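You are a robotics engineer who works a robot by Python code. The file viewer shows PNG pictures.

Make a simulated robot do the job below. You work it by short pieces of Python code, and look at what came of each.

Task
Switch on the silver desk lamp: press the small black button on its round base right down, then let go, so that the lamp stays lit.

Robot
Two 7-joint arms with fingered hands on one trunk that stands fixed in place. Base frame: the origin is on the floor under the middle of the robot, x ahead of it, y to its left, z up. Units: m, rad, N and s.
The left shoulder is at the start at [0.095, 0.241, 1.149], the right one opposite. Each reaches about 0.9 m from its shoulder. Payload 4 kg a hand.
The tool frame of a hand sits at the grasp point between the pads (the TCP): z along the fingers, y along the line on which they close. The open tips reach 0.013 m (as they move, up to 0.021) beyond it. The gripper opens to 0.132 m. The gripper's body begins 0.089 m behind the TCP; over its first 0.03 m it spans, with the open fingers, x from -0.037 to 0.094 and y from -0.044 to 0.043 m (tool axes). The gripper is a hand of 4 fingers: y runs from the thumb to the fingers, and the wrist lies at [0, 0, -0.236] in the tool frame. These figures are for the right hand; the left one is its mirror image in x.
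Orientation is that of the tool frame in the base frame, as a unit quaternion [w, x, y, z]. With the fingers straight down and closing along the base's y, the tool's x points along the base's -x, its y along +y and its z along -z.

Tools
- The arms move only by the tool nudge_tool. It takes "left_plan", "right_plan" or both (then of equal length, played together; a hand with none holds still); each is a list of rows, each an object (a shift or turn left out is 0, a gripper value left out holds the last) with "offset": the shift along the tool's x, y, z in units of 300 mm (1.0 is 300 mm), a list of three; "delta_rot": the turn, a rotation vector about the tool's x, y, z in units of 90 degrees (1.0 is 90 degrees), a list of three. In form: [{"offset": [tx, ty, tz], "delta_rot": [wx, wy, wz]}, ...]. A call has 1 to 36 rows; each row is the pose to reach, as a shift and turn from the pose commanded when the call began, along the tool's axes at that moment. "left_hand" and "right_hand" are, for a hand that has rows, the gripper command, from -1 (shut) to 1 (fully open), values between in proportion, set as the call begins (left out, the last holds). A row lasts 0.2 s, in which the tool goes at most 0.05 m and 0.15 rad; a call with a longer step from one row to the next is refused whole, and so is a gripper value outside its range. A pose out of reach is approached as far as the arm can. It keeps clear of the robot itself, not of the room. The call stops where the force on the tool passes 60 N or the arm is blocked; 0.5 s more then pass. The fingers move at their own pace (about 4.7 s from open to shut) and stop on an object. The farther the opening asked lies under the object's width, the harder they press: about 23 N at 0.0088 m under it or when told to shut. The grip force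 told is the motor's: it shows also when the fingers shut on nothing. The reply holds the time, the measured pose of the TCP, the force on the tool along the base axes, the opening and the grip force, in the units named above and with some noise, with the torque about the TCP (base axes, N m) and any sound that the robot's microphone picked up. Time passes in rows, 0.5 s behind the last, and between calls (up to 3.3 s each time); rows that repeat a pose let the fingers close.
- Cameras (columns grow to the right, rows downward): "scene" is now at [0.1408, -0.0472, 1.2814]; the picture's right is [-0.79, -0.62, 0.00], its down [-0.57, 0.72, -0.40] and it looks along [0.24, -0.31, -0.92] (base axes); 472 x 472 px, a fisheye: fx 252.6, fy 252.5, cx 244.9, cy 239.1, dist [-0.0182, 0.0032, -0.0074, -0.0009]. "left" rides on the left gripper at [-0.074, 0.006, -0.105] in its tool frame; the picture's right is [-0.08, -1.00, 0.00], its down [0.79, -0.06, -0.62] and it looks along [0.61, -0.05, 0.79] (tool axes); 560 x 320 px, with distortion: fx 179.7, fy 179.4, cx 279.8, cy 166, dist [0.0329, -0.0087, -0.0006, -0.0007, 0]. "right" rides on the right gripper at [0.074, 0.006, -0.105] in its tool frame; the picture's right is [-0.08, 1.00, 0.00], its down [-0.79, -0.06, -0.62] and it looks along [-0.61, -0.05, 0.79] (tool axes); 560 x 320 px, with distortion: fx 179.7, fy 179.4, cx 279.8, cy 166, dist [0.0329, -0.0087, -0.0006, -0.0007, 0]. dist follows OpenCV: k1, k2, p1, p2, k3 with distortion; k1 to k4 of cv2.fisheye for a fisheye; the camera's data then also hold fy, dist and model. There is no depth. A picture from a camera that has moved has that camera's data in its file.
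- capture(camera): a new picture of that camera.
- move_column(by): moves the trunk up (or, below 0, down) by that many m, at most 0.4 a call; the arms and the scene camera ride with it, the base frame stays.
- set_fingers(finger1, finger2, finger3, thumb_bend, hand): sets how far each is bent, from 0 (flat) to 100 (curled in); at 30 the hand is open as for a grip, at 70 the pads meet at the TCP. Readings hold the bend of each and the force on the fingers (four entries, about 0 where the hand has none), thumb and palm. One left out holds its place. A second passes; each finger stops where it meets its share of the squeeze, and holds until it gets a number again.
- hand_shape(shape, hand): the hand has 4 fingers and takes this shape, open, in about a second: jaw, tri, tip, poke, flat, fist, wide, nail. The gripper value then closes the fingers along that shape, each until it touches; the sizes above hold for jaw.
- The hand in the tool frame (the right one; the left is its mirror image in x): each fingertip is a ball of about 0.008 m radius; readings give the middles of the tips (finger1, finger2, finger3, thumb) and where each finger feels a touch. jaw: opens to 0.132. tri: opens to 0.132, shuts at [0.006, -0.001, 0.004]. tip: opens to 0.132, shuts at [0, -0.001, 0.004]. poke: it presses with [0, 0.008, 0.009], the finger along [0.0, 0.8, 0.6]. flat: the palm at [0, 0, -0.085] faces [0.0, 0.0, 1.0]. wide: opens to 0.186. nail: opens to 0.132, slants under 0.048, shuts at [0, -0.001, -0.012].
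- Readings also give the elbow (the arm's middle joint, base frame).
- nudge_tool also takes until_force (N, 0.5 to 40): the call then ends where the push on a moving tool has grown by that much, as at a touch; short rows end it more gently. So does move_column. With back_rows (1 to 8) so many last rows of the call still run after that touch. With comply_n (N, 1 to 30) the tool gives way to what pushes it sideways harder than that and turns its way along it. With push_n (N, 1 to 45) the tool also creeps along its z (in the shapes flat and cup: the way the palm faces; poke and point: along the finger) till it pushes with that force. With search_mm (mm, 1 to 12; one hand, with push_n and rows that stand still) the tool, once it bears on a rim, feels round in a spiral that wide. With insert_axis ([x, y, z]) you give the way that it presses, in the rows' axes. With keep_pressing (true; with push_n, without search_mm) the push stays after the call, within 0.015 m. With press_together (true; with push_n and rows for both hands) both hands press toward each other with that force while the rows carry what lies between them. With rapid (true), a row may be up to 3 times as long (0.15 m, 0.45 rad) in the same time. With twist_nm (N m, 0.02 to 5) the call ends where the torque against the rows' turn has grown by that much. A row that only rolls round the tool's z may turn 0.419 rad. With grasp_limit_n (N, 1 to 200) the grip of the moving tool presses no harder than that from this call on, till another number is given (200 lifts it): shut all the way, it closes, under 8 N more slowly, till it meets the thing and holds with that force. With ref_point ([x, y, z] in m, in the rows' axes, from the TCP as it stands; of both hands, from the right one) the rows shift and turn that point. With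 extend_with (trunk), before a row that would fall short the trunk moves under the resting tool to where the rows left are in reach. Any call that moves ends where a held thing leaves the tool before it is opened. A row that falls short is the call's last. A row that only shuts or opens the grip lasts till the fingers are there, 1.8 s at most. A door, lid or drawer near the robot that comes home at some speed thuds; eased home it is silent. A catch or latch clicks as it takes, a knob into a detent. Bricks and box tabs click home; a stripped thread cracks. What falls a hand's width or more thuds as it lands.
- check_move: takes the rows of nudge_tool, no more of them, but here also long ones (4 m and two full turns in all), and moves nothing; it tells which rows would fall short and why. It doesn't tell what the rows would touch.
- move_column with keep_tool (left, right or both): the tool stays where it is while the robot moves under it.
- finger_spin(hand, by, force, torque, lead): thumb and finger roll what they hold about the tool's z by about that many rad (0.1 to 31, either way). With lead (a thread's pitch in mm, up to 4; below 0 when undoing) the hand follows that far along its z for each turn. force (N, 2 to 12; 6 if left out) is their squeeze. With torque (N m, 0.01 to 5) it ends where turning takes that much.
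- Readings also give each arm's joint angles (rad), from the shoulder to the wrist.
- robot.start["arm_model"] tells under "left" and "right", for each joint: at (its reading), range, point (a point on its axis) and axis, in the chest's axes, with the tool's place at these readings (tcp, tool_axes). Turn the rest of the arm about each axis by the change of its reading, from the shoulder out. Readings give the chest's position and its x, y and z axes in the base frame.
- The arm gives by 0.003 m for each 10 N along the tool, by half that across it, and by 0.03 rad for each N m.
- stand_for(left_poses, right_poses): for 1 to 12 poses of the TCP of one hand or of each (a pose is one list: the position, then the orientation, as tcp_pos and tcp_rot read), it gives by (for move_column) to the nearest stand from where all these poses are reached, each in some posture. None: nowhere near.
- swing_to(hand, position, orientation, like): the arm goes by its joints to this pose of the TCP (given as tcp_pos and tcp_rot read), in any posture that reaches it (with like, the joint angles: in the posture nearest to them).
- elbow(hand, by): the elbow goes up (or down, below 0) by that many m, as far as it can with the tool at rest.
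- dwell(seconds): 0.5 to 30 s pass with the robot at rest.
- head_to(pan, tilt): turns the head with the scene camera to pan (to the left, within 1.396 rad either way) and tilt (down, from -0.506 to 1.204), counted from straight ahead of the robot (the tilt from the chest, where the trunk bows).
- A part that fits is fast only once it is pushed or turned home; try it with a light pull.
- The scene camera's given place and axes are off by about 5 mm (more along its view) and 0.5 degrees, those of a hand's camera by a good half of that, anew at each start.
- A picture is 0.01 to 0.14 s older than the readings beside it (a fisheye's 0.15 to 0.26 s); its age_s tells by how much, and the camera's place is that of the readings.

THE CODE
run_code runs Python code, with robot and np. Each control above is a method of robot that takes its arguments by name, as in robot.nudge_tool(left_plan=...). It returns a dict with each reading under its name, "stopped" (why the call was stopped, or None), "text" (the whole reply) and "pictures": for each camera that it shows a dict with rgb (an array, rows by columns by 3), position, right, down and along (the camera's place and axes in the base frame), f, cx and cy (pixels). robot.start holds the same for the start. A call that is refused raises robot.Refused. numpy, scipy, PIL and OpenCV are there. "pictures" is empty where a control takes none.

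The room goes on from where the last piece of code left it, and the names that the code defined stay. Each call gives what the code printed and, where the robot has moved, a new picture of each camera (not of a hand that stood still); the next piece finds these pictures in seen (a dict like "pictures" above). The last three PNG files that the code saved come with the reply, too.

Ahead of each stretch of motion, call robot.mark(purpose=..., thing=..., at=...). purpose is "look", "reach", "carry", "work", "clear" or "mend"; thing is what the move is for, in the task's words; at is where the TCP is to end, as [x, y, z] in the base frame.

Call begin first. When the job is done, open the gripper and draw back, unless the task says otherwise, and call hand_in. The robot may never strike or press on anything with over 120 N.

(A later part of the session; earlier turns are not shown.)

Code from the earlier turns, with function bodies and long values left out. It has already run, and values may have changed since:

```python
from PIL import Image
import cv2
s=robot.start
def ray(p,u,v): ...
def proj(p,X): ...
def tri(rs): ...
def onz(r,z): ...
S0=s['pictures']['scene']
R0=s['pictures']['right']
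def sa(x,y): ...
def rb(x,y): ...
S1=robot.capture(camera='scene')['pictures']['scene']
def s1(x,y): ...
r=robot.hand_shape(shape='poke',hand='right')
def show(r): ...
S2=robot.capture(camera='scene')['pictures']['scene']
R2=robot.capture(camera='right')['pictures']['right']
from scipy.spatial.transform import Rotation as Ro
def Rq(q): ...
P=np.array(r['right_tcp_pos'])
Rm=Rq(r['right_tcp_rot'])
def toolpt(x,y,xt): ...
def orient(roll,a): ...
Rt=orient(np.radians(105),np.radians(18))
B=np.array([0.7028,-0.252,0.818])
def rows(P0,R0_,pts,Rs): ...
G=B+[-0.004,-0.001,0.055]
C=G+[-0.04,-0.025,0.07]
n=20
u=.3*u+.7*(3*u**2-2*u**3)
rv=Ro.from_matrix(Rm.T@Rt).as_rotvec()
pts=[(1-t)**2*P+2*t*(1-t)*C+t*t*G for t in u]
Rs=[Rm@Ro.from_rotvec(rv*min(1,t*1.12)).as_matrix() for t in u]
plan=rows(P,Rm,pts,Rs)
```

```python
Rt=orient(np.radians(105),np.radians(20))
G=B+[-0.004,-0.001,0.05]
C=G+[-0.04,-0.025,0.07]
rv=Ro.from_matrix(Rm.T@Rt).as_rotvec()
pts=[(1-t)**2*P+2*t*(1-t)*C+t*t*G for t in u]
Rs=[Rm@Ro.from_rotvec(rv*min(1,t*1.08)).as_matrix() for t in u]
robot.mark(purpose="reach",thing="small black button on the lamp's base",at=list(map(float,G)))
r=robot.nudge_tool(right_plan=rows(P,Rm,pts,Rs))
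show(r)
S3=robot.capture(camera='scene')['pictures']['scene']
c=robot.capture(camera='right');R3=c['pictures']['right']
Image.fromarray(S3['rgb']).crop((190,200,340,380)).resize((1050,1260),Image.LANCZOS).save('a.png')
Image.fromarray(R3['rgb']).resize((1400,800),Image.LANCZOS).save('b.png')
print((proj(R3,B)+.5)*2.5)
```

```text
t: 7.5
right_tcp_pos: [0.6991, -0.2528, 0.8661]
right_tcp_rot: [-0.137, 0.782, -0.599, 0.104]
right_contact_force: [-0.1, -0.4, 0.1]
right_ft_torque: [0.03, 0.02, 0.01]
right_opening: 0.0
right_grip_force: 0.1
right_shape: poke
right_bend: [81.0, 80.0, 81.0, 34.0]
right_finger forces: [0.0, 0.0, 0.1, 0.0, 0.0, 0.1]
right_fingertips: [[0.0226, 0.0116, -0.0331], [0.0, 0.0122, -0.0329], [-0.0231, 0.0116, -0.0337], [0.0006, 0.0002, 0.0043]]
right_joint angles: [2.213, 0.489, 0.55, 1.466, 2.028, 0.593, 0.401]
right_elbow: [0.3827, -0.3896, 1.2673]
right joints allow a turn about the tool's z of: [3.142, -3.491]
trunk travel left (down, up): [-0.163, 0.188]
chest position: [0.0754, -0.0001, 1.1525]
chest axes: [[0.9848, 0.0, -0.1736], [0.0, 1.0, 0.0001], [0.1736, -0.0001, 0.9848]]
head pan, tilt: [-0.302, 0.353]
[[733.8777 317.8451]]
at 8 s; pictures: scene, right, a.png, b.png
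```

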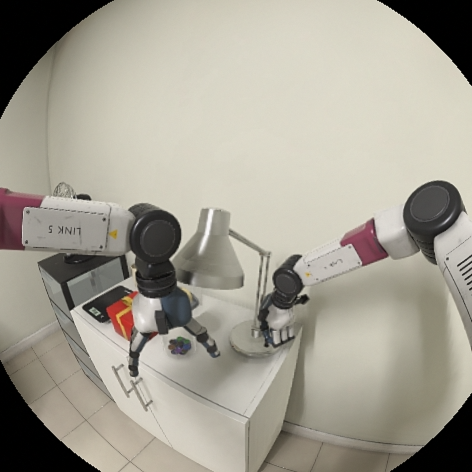

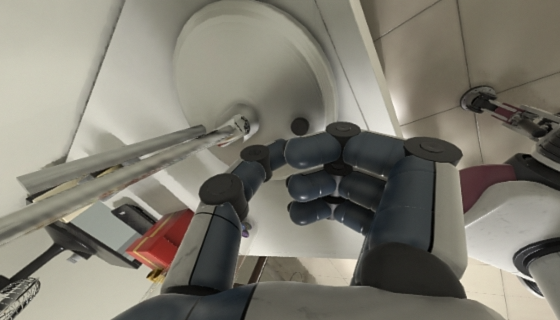

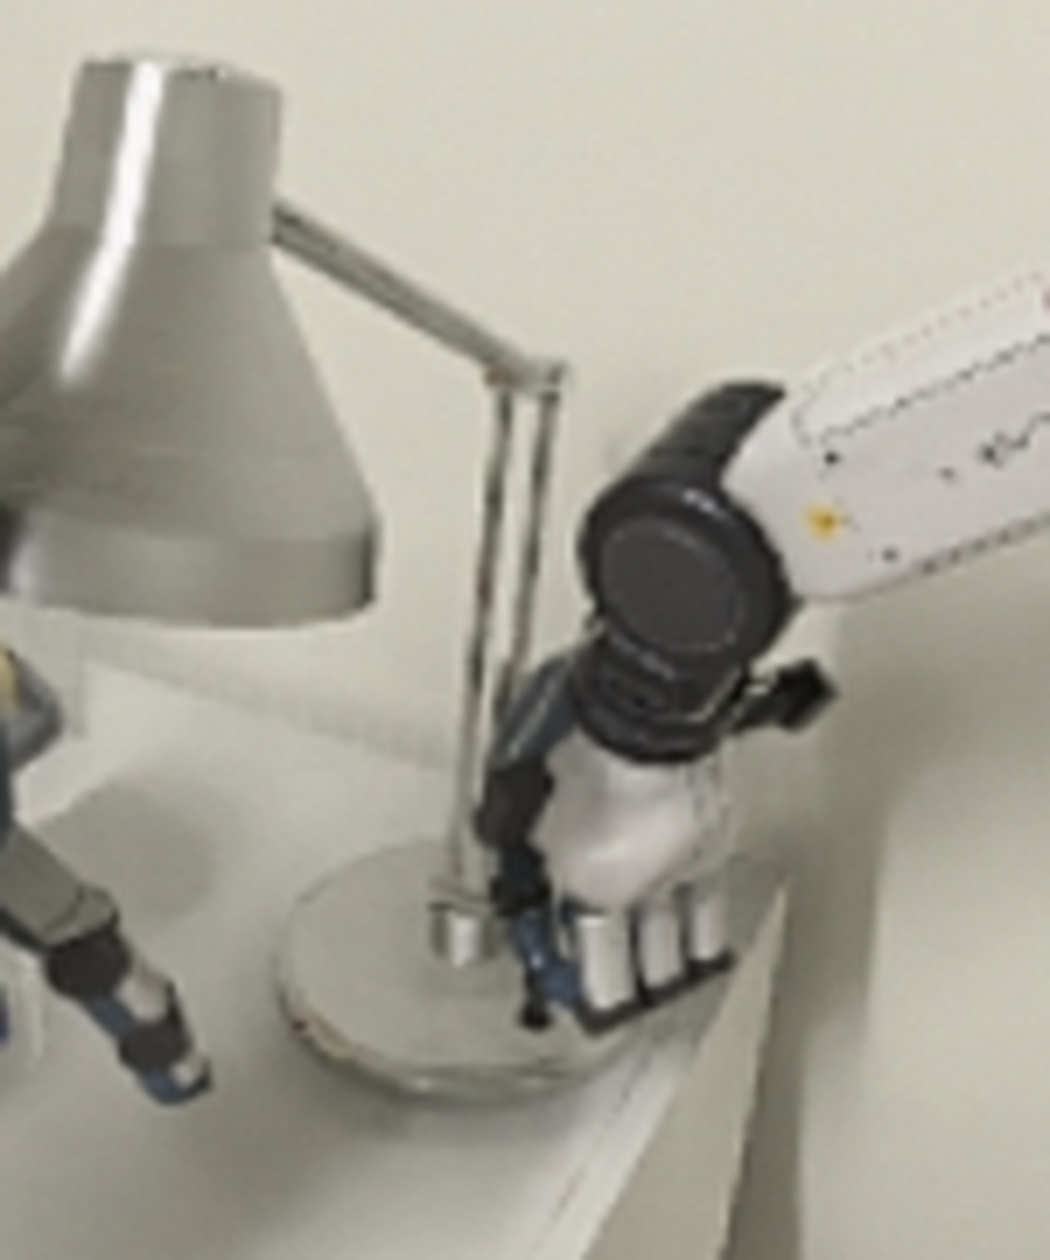

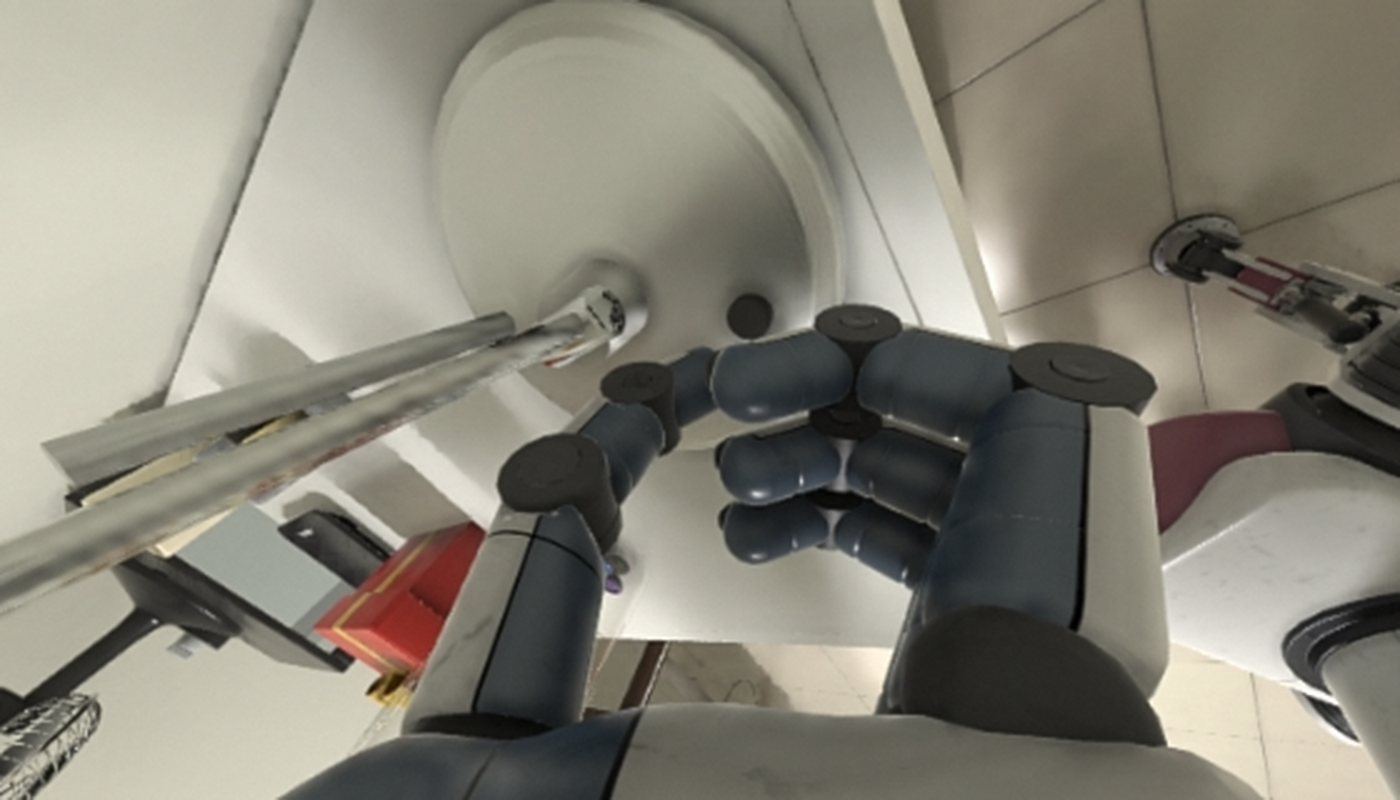

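```python
def blob(p,u,v,w):
    g=p['rgb'].astype(float).mean(2);u=int(round(u));v=int(round(v))
    a=g[v-w:v+w+1,u-w:u+w+1]
    a=cv2.resize(a,None,fx=8,fy=8,interpolation=cv2.INTER_CUBIC)
    cc=a.shape[0]//2
    th=(a[cc-4:cc+4,cc-4:cc+4].mean()+np.median(np.r_[a[0],a[:,0]]))/2
    n,l=cv2.connectedComponents((a<th).astype(np.uint8));m=l==l[cc,cc]
    ys,xs=np.nonzero(m)
    return (xs.mean()+.5)/8-.5+u-w,(ys.mean()+.5)/8-.5+v-w,np.sqrt(m.sum()/np.pi)/8
print(blob(S0,132,138,5),blob(S1,266,344,5),blob(S2,266,344,5),blob(R0,363,174,4))
r3=ray(R3,750/2.5-.5,316/2.5-.5)
print('hand only',tri([r3,rb(909,436)]))
print('all',tri([r3,r3,r3,rb(909,436),rb(909,436),s1(799,1032),sa(663,594)]))
print('scene',tri([r3,s1(799,1032)]),tri([r3,sa(663,594)]))
for z in (.81,.815,.82,.825):print(onz(r3,z))
def overlay(p,rd,box,k=6):
    im=np.array(Image.fromarray(p['rgb']).crop(box).resize(((box[2]-box[0])*k,(box[3]-box[1])*k),Image.BICUBIC))
    im=(255*(im/255.)**.7).astype(np.uint8)
    P=np.array(rd['right_tcp_pos']);Rm=Rq(rd['right_tcp_rot'])
    for t in rd['right_fingertips']:
        X=P+Rm@t;d=X-p['position'];d/=np.linalg.norm(d);a=np.cross(d,[0,0,1]);a/=np.linalg.norm(a);b=np.cross(d,a)
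        th=np.linspace(0,2*np.pi,40)
        q=(proj(p,X+.008*(np.outer(np.cos(th),a)+np.outer(np.sin(th),b)))+.5-box[:2])*k
        for x in q:cv2.circle(im,(int(x[0]),int(x[1])),1,(255,0,0),-1)
    return Image.fromarray(im)
overlay(R0,s,(150,85,430,195),5).save('a.png')
overlay(R3,c,(220,95,370,235),8).save('b.png')
show(c)
```

```text
(np.float64(132.1860806974858), np.float64(138.55854622871047), np.float64(2.4763761630676373)) (np.float64(266.0448613376835), np.float64(343.9279159869494), np.float64(2.4693367038960563)) (np.float64(266.40349340478156), np.float64(344.41668384171476), np.float64(2.456209897703606)) (np.float64(363.9519650655022), np.float64(173.7639192139738), np.float64(3.3748371242200355))
hand only (array([ 0.6973, -0.2546,  0.8175]), [4.6849036575180925e-05, 4.6849036575263615e-05])
all (array([ 0.6989, -0.2535,  0.8187]), [0.002181652088529658, 0.002181652088529658, 0.002181652088529658, 0.0021741900421762246, 0.0021741900421762246, 0.00338482201077275, 0.007864762001152017])
scene (array([ 0.6993, -0.2525,  0.8177]), [0.002671303895274413, 0.002671303895274236]) (array([ 0.6997, -0.2533,  0.8229]), [0.004730285233780903, 0.004730285233780824])
[ 0.6983 -0.2503  0.81  ]
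[ 0.6977 -0.2531  0.815 ]
[ 0.697  -0.2559  0.82  ]
[ 0.6963 -0.2587  0.825 ]
Traceback (most recent call last):
  File "code8", line 28, in <module>
    overlay(R3,c,(220,95,370,235),8).save('b.png')
    ~~~~~~~^^^^^^^^^^^^^^^^^^^^^^^^^
  File "code8", line 20, in overlay
    P=np.array(rd['right_tcp_pos']);Rm=Rq(rd['right_tcp_rot'])
               ~~^^^^^^^^^^^^^^^^^
KeyError: 'right_tcp_pos'
at 8 s; pictures: a.png
```

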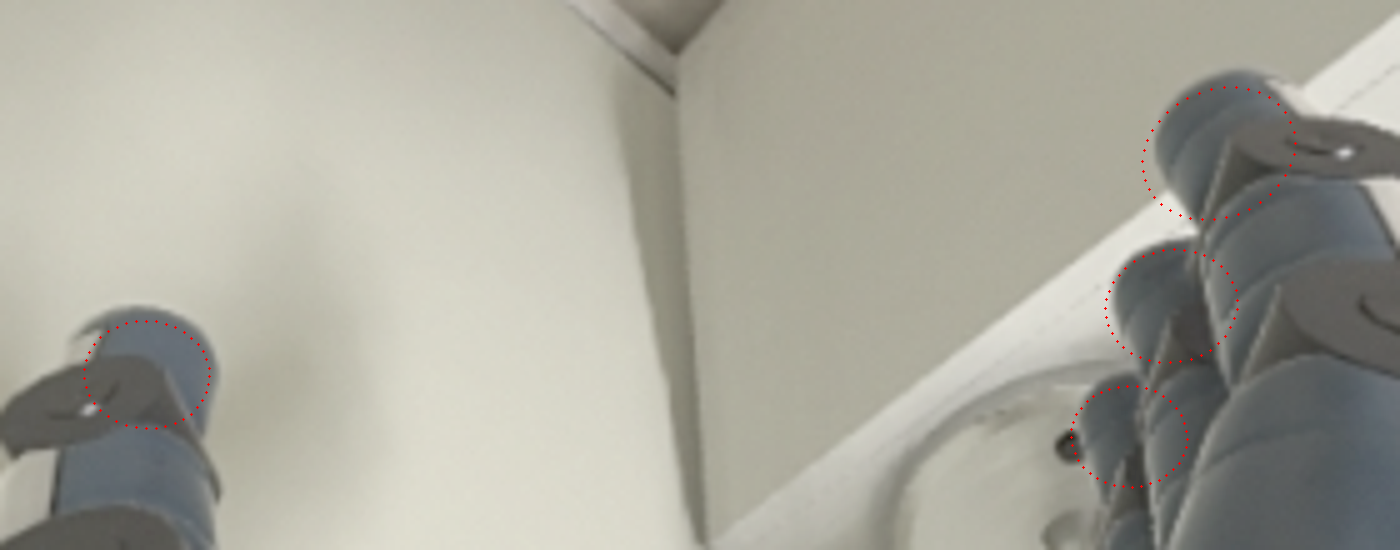

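```python
overlay(R3,r,(220,95,370,235),8).save('b.png')
r3=ray(R3,299.5-1.6,125.9+1.8)
print(tri([r3,ray(R0,363.6-1,173.7+1)]),tri([r3,ray(R0,363.6,173.7)]))
for z in (.815,.8175,.82):print(onz(r3,z))
```

```text
(array([ 0.6978, -0.2553,  0.8203]), [0.0012515719455431053, 0.0012515719455431444]) (array([ 0.6984, -0.2522,  0.816 ]), [0.0006156729401352979, 0.000615672940135311])
[ 0.6986 -0.2509  0.815 ]
[ 0.6983 -0.2523  0.8175]
[ 0.698  -0.2537  0.82  ]
at 8 s; pictures: b.png
```

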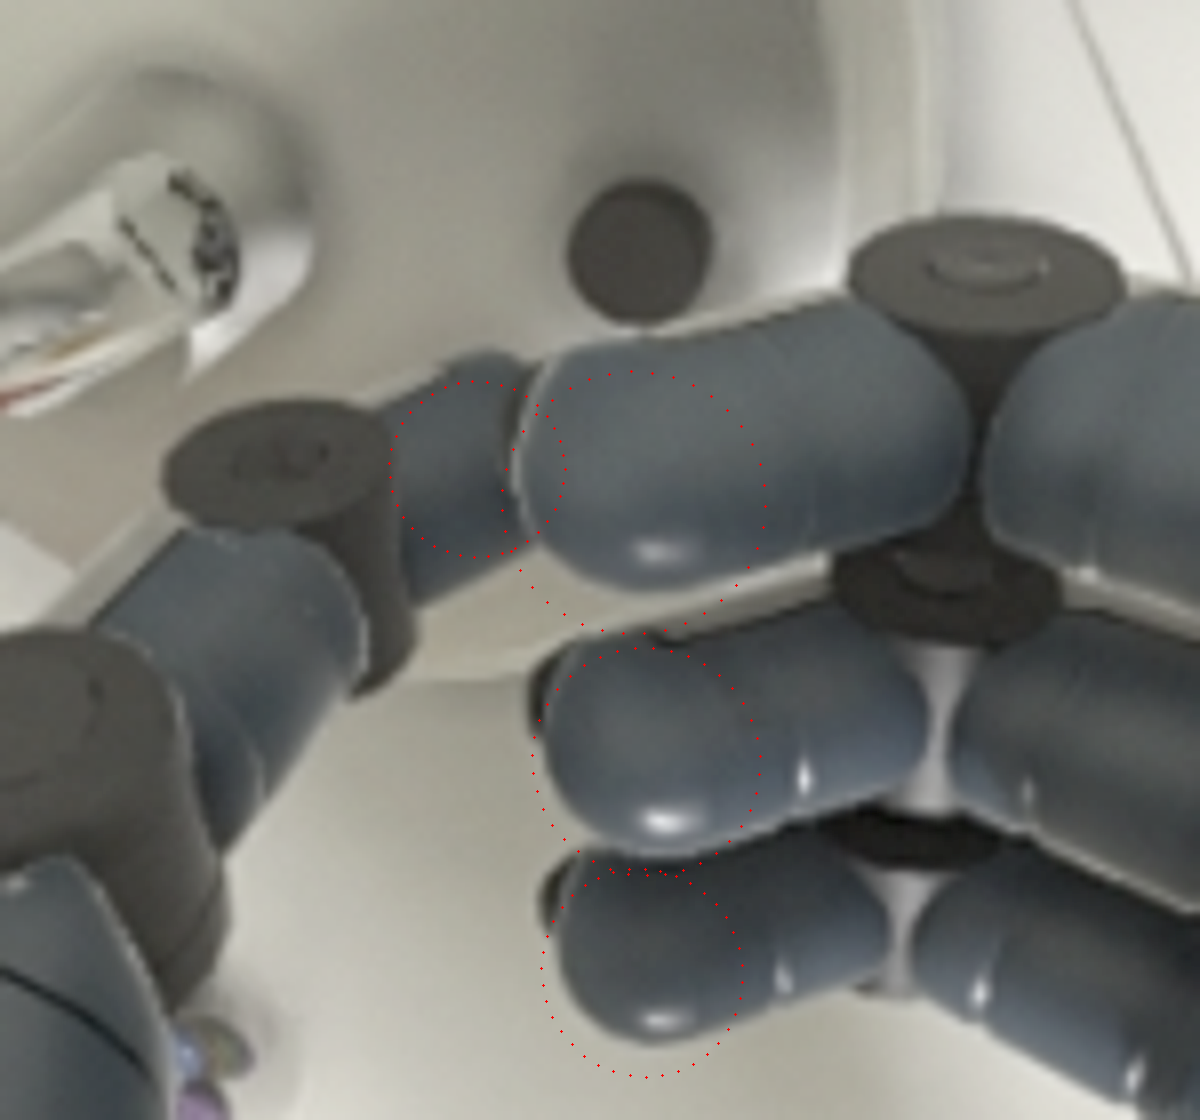

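```python
zs=[.864,.859,.854,.849,.845,.842,.8395,.8375]+list(np.arange(.836,.8195,-.001))
pts=[np.array([.6988-.0012*min(1,(i+1)/4),-.2531,z]) for i,z in enumerate(zs)]
robot.mark(purpose="work",thing="small black button on the lamp's base",at=[0.6977,-0.253,0.827])
r=robot.nudge_tool(right_plan=rows(G,Rt,pts,[Rt]*len(pts)),until_force=8)
show(r);print(r['stopped'])
R4=robot.capture(camera='right')['pictures']['right']
overlay(R4,r,(220,95,370,235),8).save('b.png')
```

```text
t: 10.4
right_tcp_pos: [0.6981, -0.2514, 0.838]
right_tcp_rot: [-0.138, 0.781, -0.6, 0.106]
right_contact_force: [0.5, 0.0, 2.9]
right_ft_torque: [0.0, -0.03, 0.02]
right_opening: 0.0
right_grip_force: 0.1
right_shape: poke
right_bend: [81.0, 80.0, 81.0, 34.0]
right_finger forces: [0.0, 0.0, 0.1, 0.0, 2.1, 0.0]
right_fingertips: [[0.0226, 0.0116, -0.0331], [0.0, 0.0122, -0.0329], [-0.0231, 0.0116, -0.0337], [0.0006, 0.0002, 0.0043]]
right_touch: [-, -, -, [-0.0003, 0.0033, 0.0147]]
right_joint angles: [2.173, 0.459, 0.51, 1.459, 2.021, 0.52, 0.424]
right_elbow: [0.392, -0.3802, 1.2576]
right joints allow a turn about the tool's z of: [3.142, -3.491]
trunk travel left (down, up): [-0.163, 0.188]
chest position: [0.0753, 0.0, 1.1522]
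chest axes: [[0.9847, 0.0, -0.1741], [0.0, 1.0, 0.0], [0.1741, 0.0, 0.9847]]
head pan, tilt: [-0.302, 0.353]
heard: click
stopped in row 12 (right hand): the force on the tool changed by as much as was asked; the commanded pose now lies on the row's line, as far along as the tool got
stopped in row 12 (right hand): the force on the tool changed by as much as was asked; the commanded pose now lies on the row's line, as far along as the tool got
at 10 s; pictures: scene, right, b.png
```

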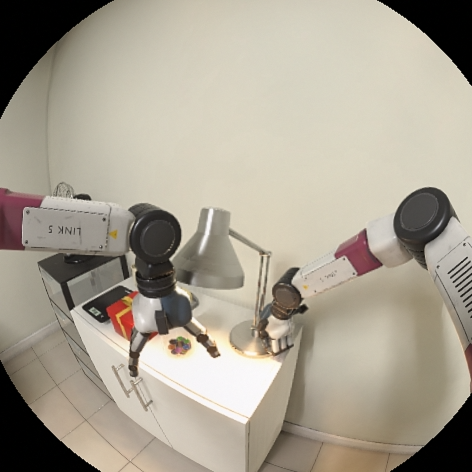

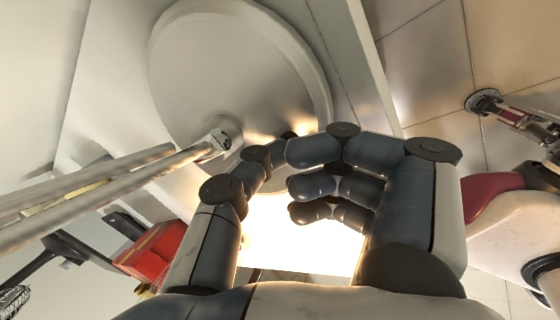

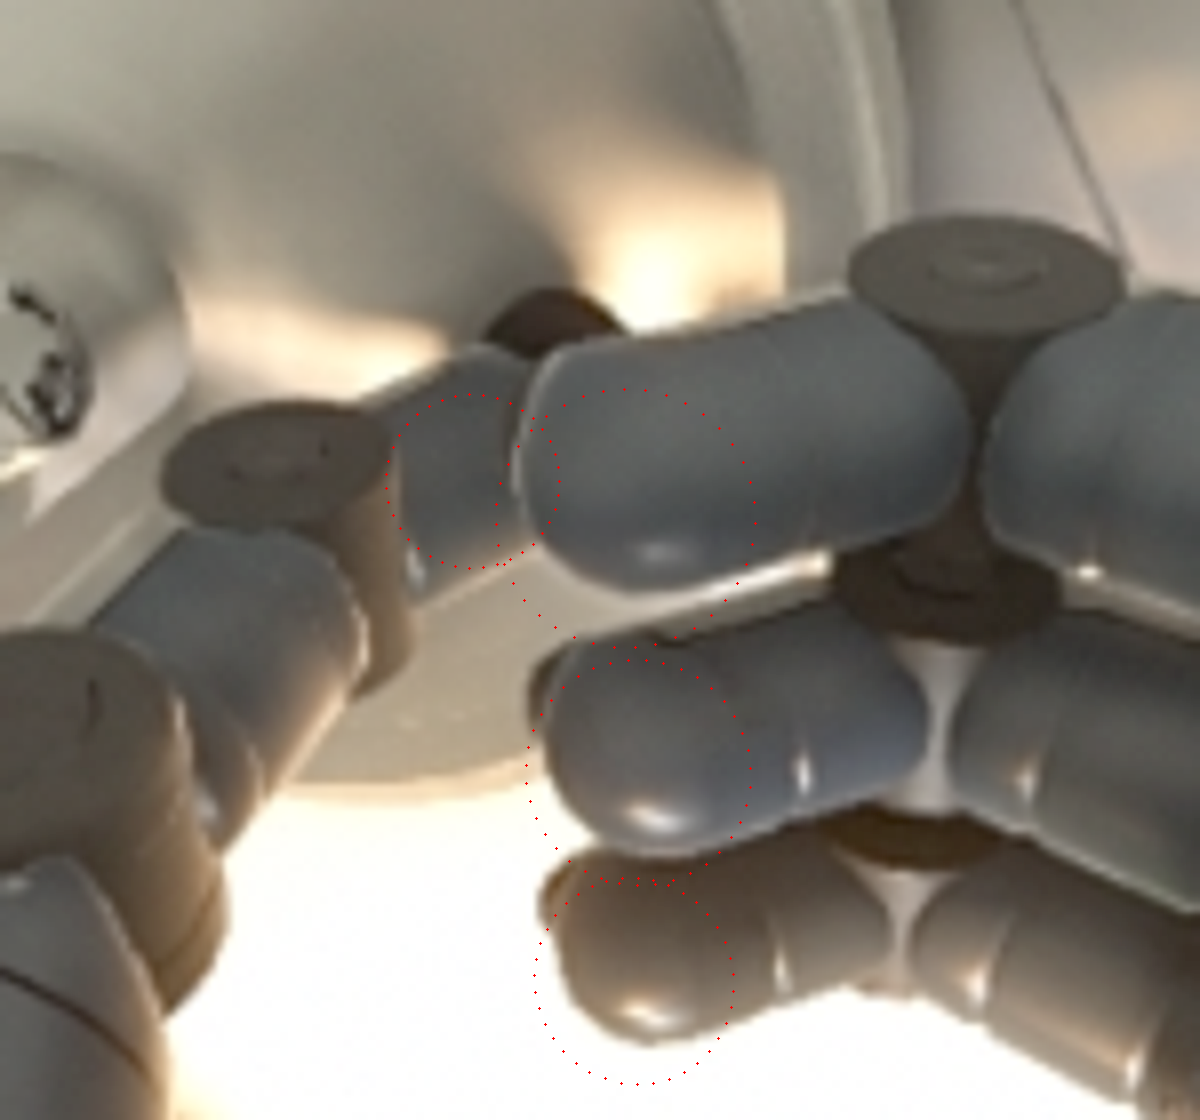

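```python
P=np.array(r['right_tcp_pos'])
E=np.array([0.57,-0.32,0.96])
C1=P+[0,0,.07];C2=P+[-.04,-.02,.10]
n=12;u=np.arange(1,n+1)/n;u=.3*u+.7*(3*u**2-2*u**3)
pts=[(1-t)**3*P+3*t*(1-t)**2*C1+3*t*t*(1-t)*C2+t**3*E for t in u]
plan=rows(P,Rt,pts,[Rt]*n)
ck=robot.check_move(right_plan=plan)['text'];print(ck)
if 'every row is in reach' in ck:
    robot.mark(purpose="clear",thing="silver desk lamp",at=list(map(float,E)))
    r=robot.nudge_tool(right_plan=plan);show(r)
    if not r['stopped']:
        r=robot.hand_shape(shape='jaw',hand='right');show(r)
S5=robot.capture(camera='scene')['pictures']['scene']
Image.fromarray(np.hstack([S1['rgb'][190:400,150:340],S5['rgb'][190:400,150:340]])).resize((1520,840),Image.LANCZOS).save('a.png')
```

```text
every row is in reach
right fingertips at the last pose, as now bent (base frame): [[0.556, -0.348, 0.986], [0.549, -0.326, 0.986], [0.544, -0.304, 0.986], [0.572, -0.32, 0.955]]
t: 13.2
right_tcp_pos: [0.5735, -0.3186, 0.9592]
right_tcp_rot: [-0.138, 0.781, -0.6, 0.107]
right_contact_force: [-0.4, -0.3, -0.5]
right_ft_torque: [0.0, -0.02, 0.0]
right_opening: 0.0
right_grip_force: 0.0
right_shape: poke
right_bend: [81.0, 80.0, 81.0, 34.0]
right_finger forces: [0.0, 0.1, 0.0, 0.0, 0.0, 0.1]
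right_fingertips: [[0.0226, 0.0116, -0.0331], [0.0, 0.0122, -0.0329], [-0.0231, 0.0116, -0.0337], [0.0006, 0.0002, 0.0043]]
right_joint angles: [2.752, 0.757, 0.286, 1.984, 1.915, 0.641, 0.473]
right_elbow: [0.2577, -0.4694, 1.3488]
right joints allow a turn about the tool's z of: [3.142, -3.491]
trunk travel left (down, up): [-0.163, 0.188]
chest position: [0.0753, -0.0001, 1.1523]
chest axes: [[0.9845, 0.0, -0.1756], [0.0, 1.0, 0.0], [0.1756, 0.0, 0.9845]]
head pan, tilt: [-0.302, 0.353]
t: 14.1
right_tcp_pos: [0.5737, -0.3186, 0.9589]
right_tcp_rot: [-0.138, 0.781, -0.6, 0.106]
right_contact_force: [-0.2, -0.2, -0.8]
right_ft_torque: [0.0, -0.01, 0.0]
right_opening: 0.1309
right_grip_force: 0.1
right_shape: jaw
right_bend: [31.0, 31.0, 31.0, 32.0]
right_finger forces: [0.0, 0.1, 0.1, 0.1, 0.1, 0.0]
right_fingertips: [[0.023, 0.0728, 0.0054], [-0.0001, 0.0724, 0.0043], [-0.0226, 0.0721, 0.0059], [-0.0002, -0.0699, 0.0062]]
right_joint angles: [2.751, 0.757, 0.286, 1.983, 1.916, 0.642, 0.471]
right_elbow: [0.2577, -0.4694, 1.3488]
trunk travel left (down, up): [-0.163, 0.188]
chest position: [0.0754, -0.0001, 1.1523]
chest axes: [[0.9844, 0.0, -0.1758], [0.0, 1.0, 0.0], [0.1758, 0.0, 0.9844]]
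head pan, tilt: [-0.302, 0.353]
at 14 s; pictures: scene, right, a.png
```

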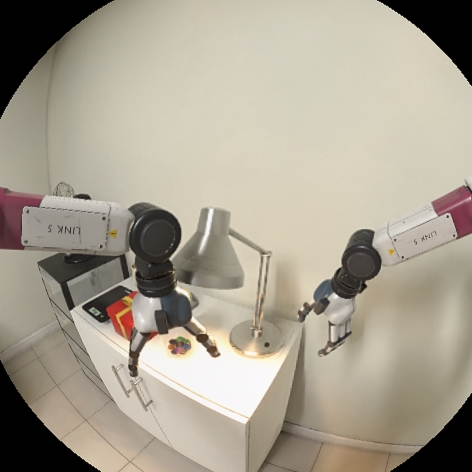

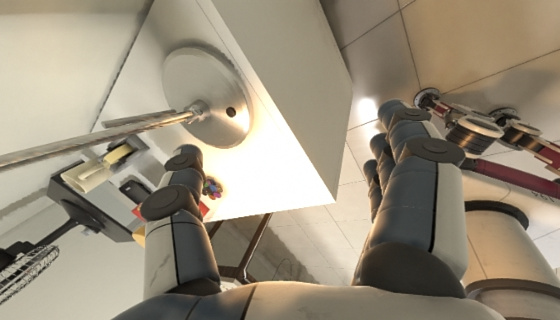

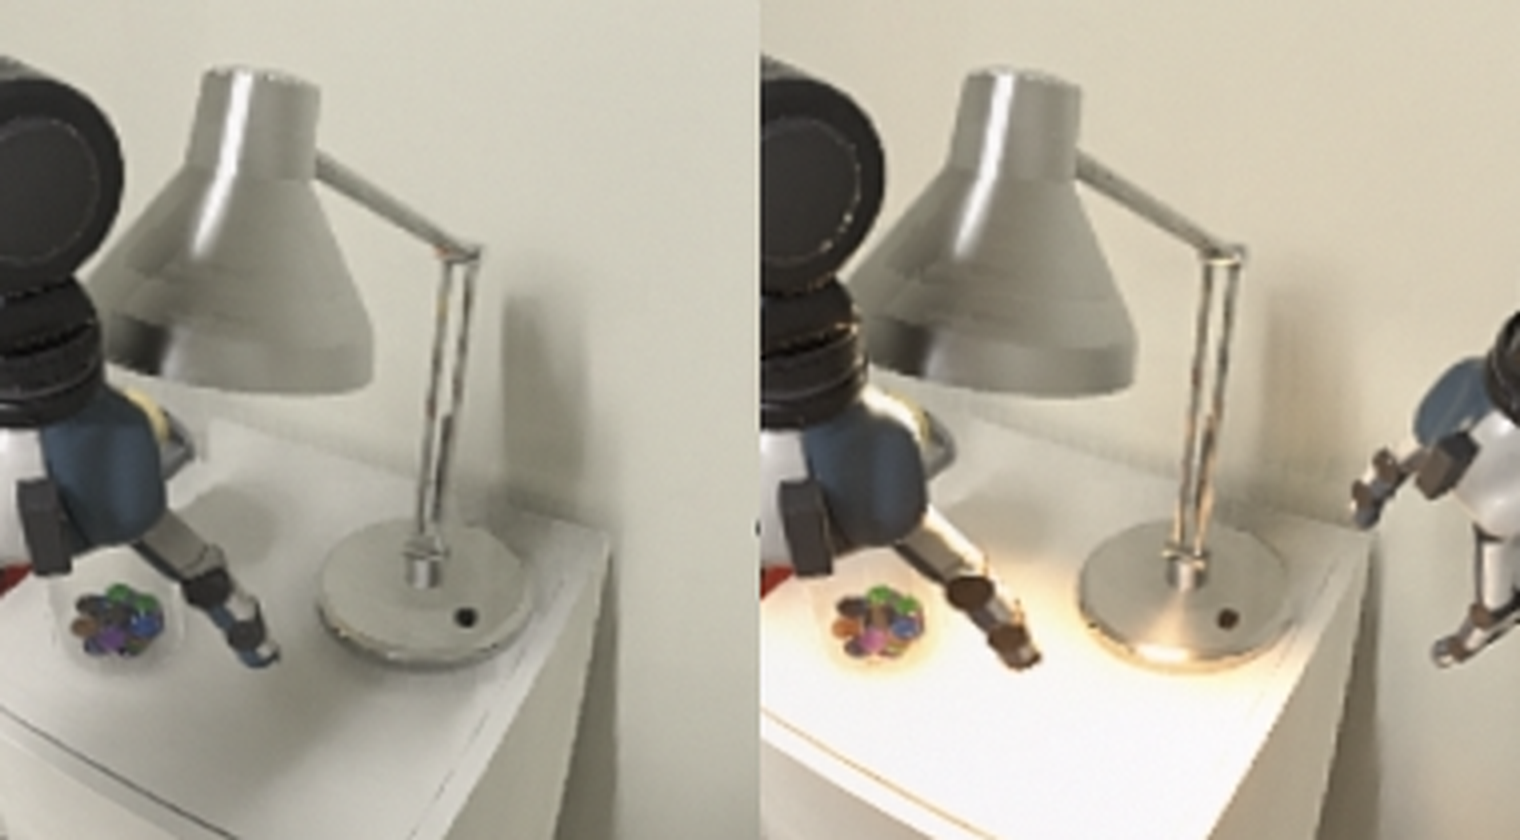

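Request:
hand_in()

```text
Handed in.
```

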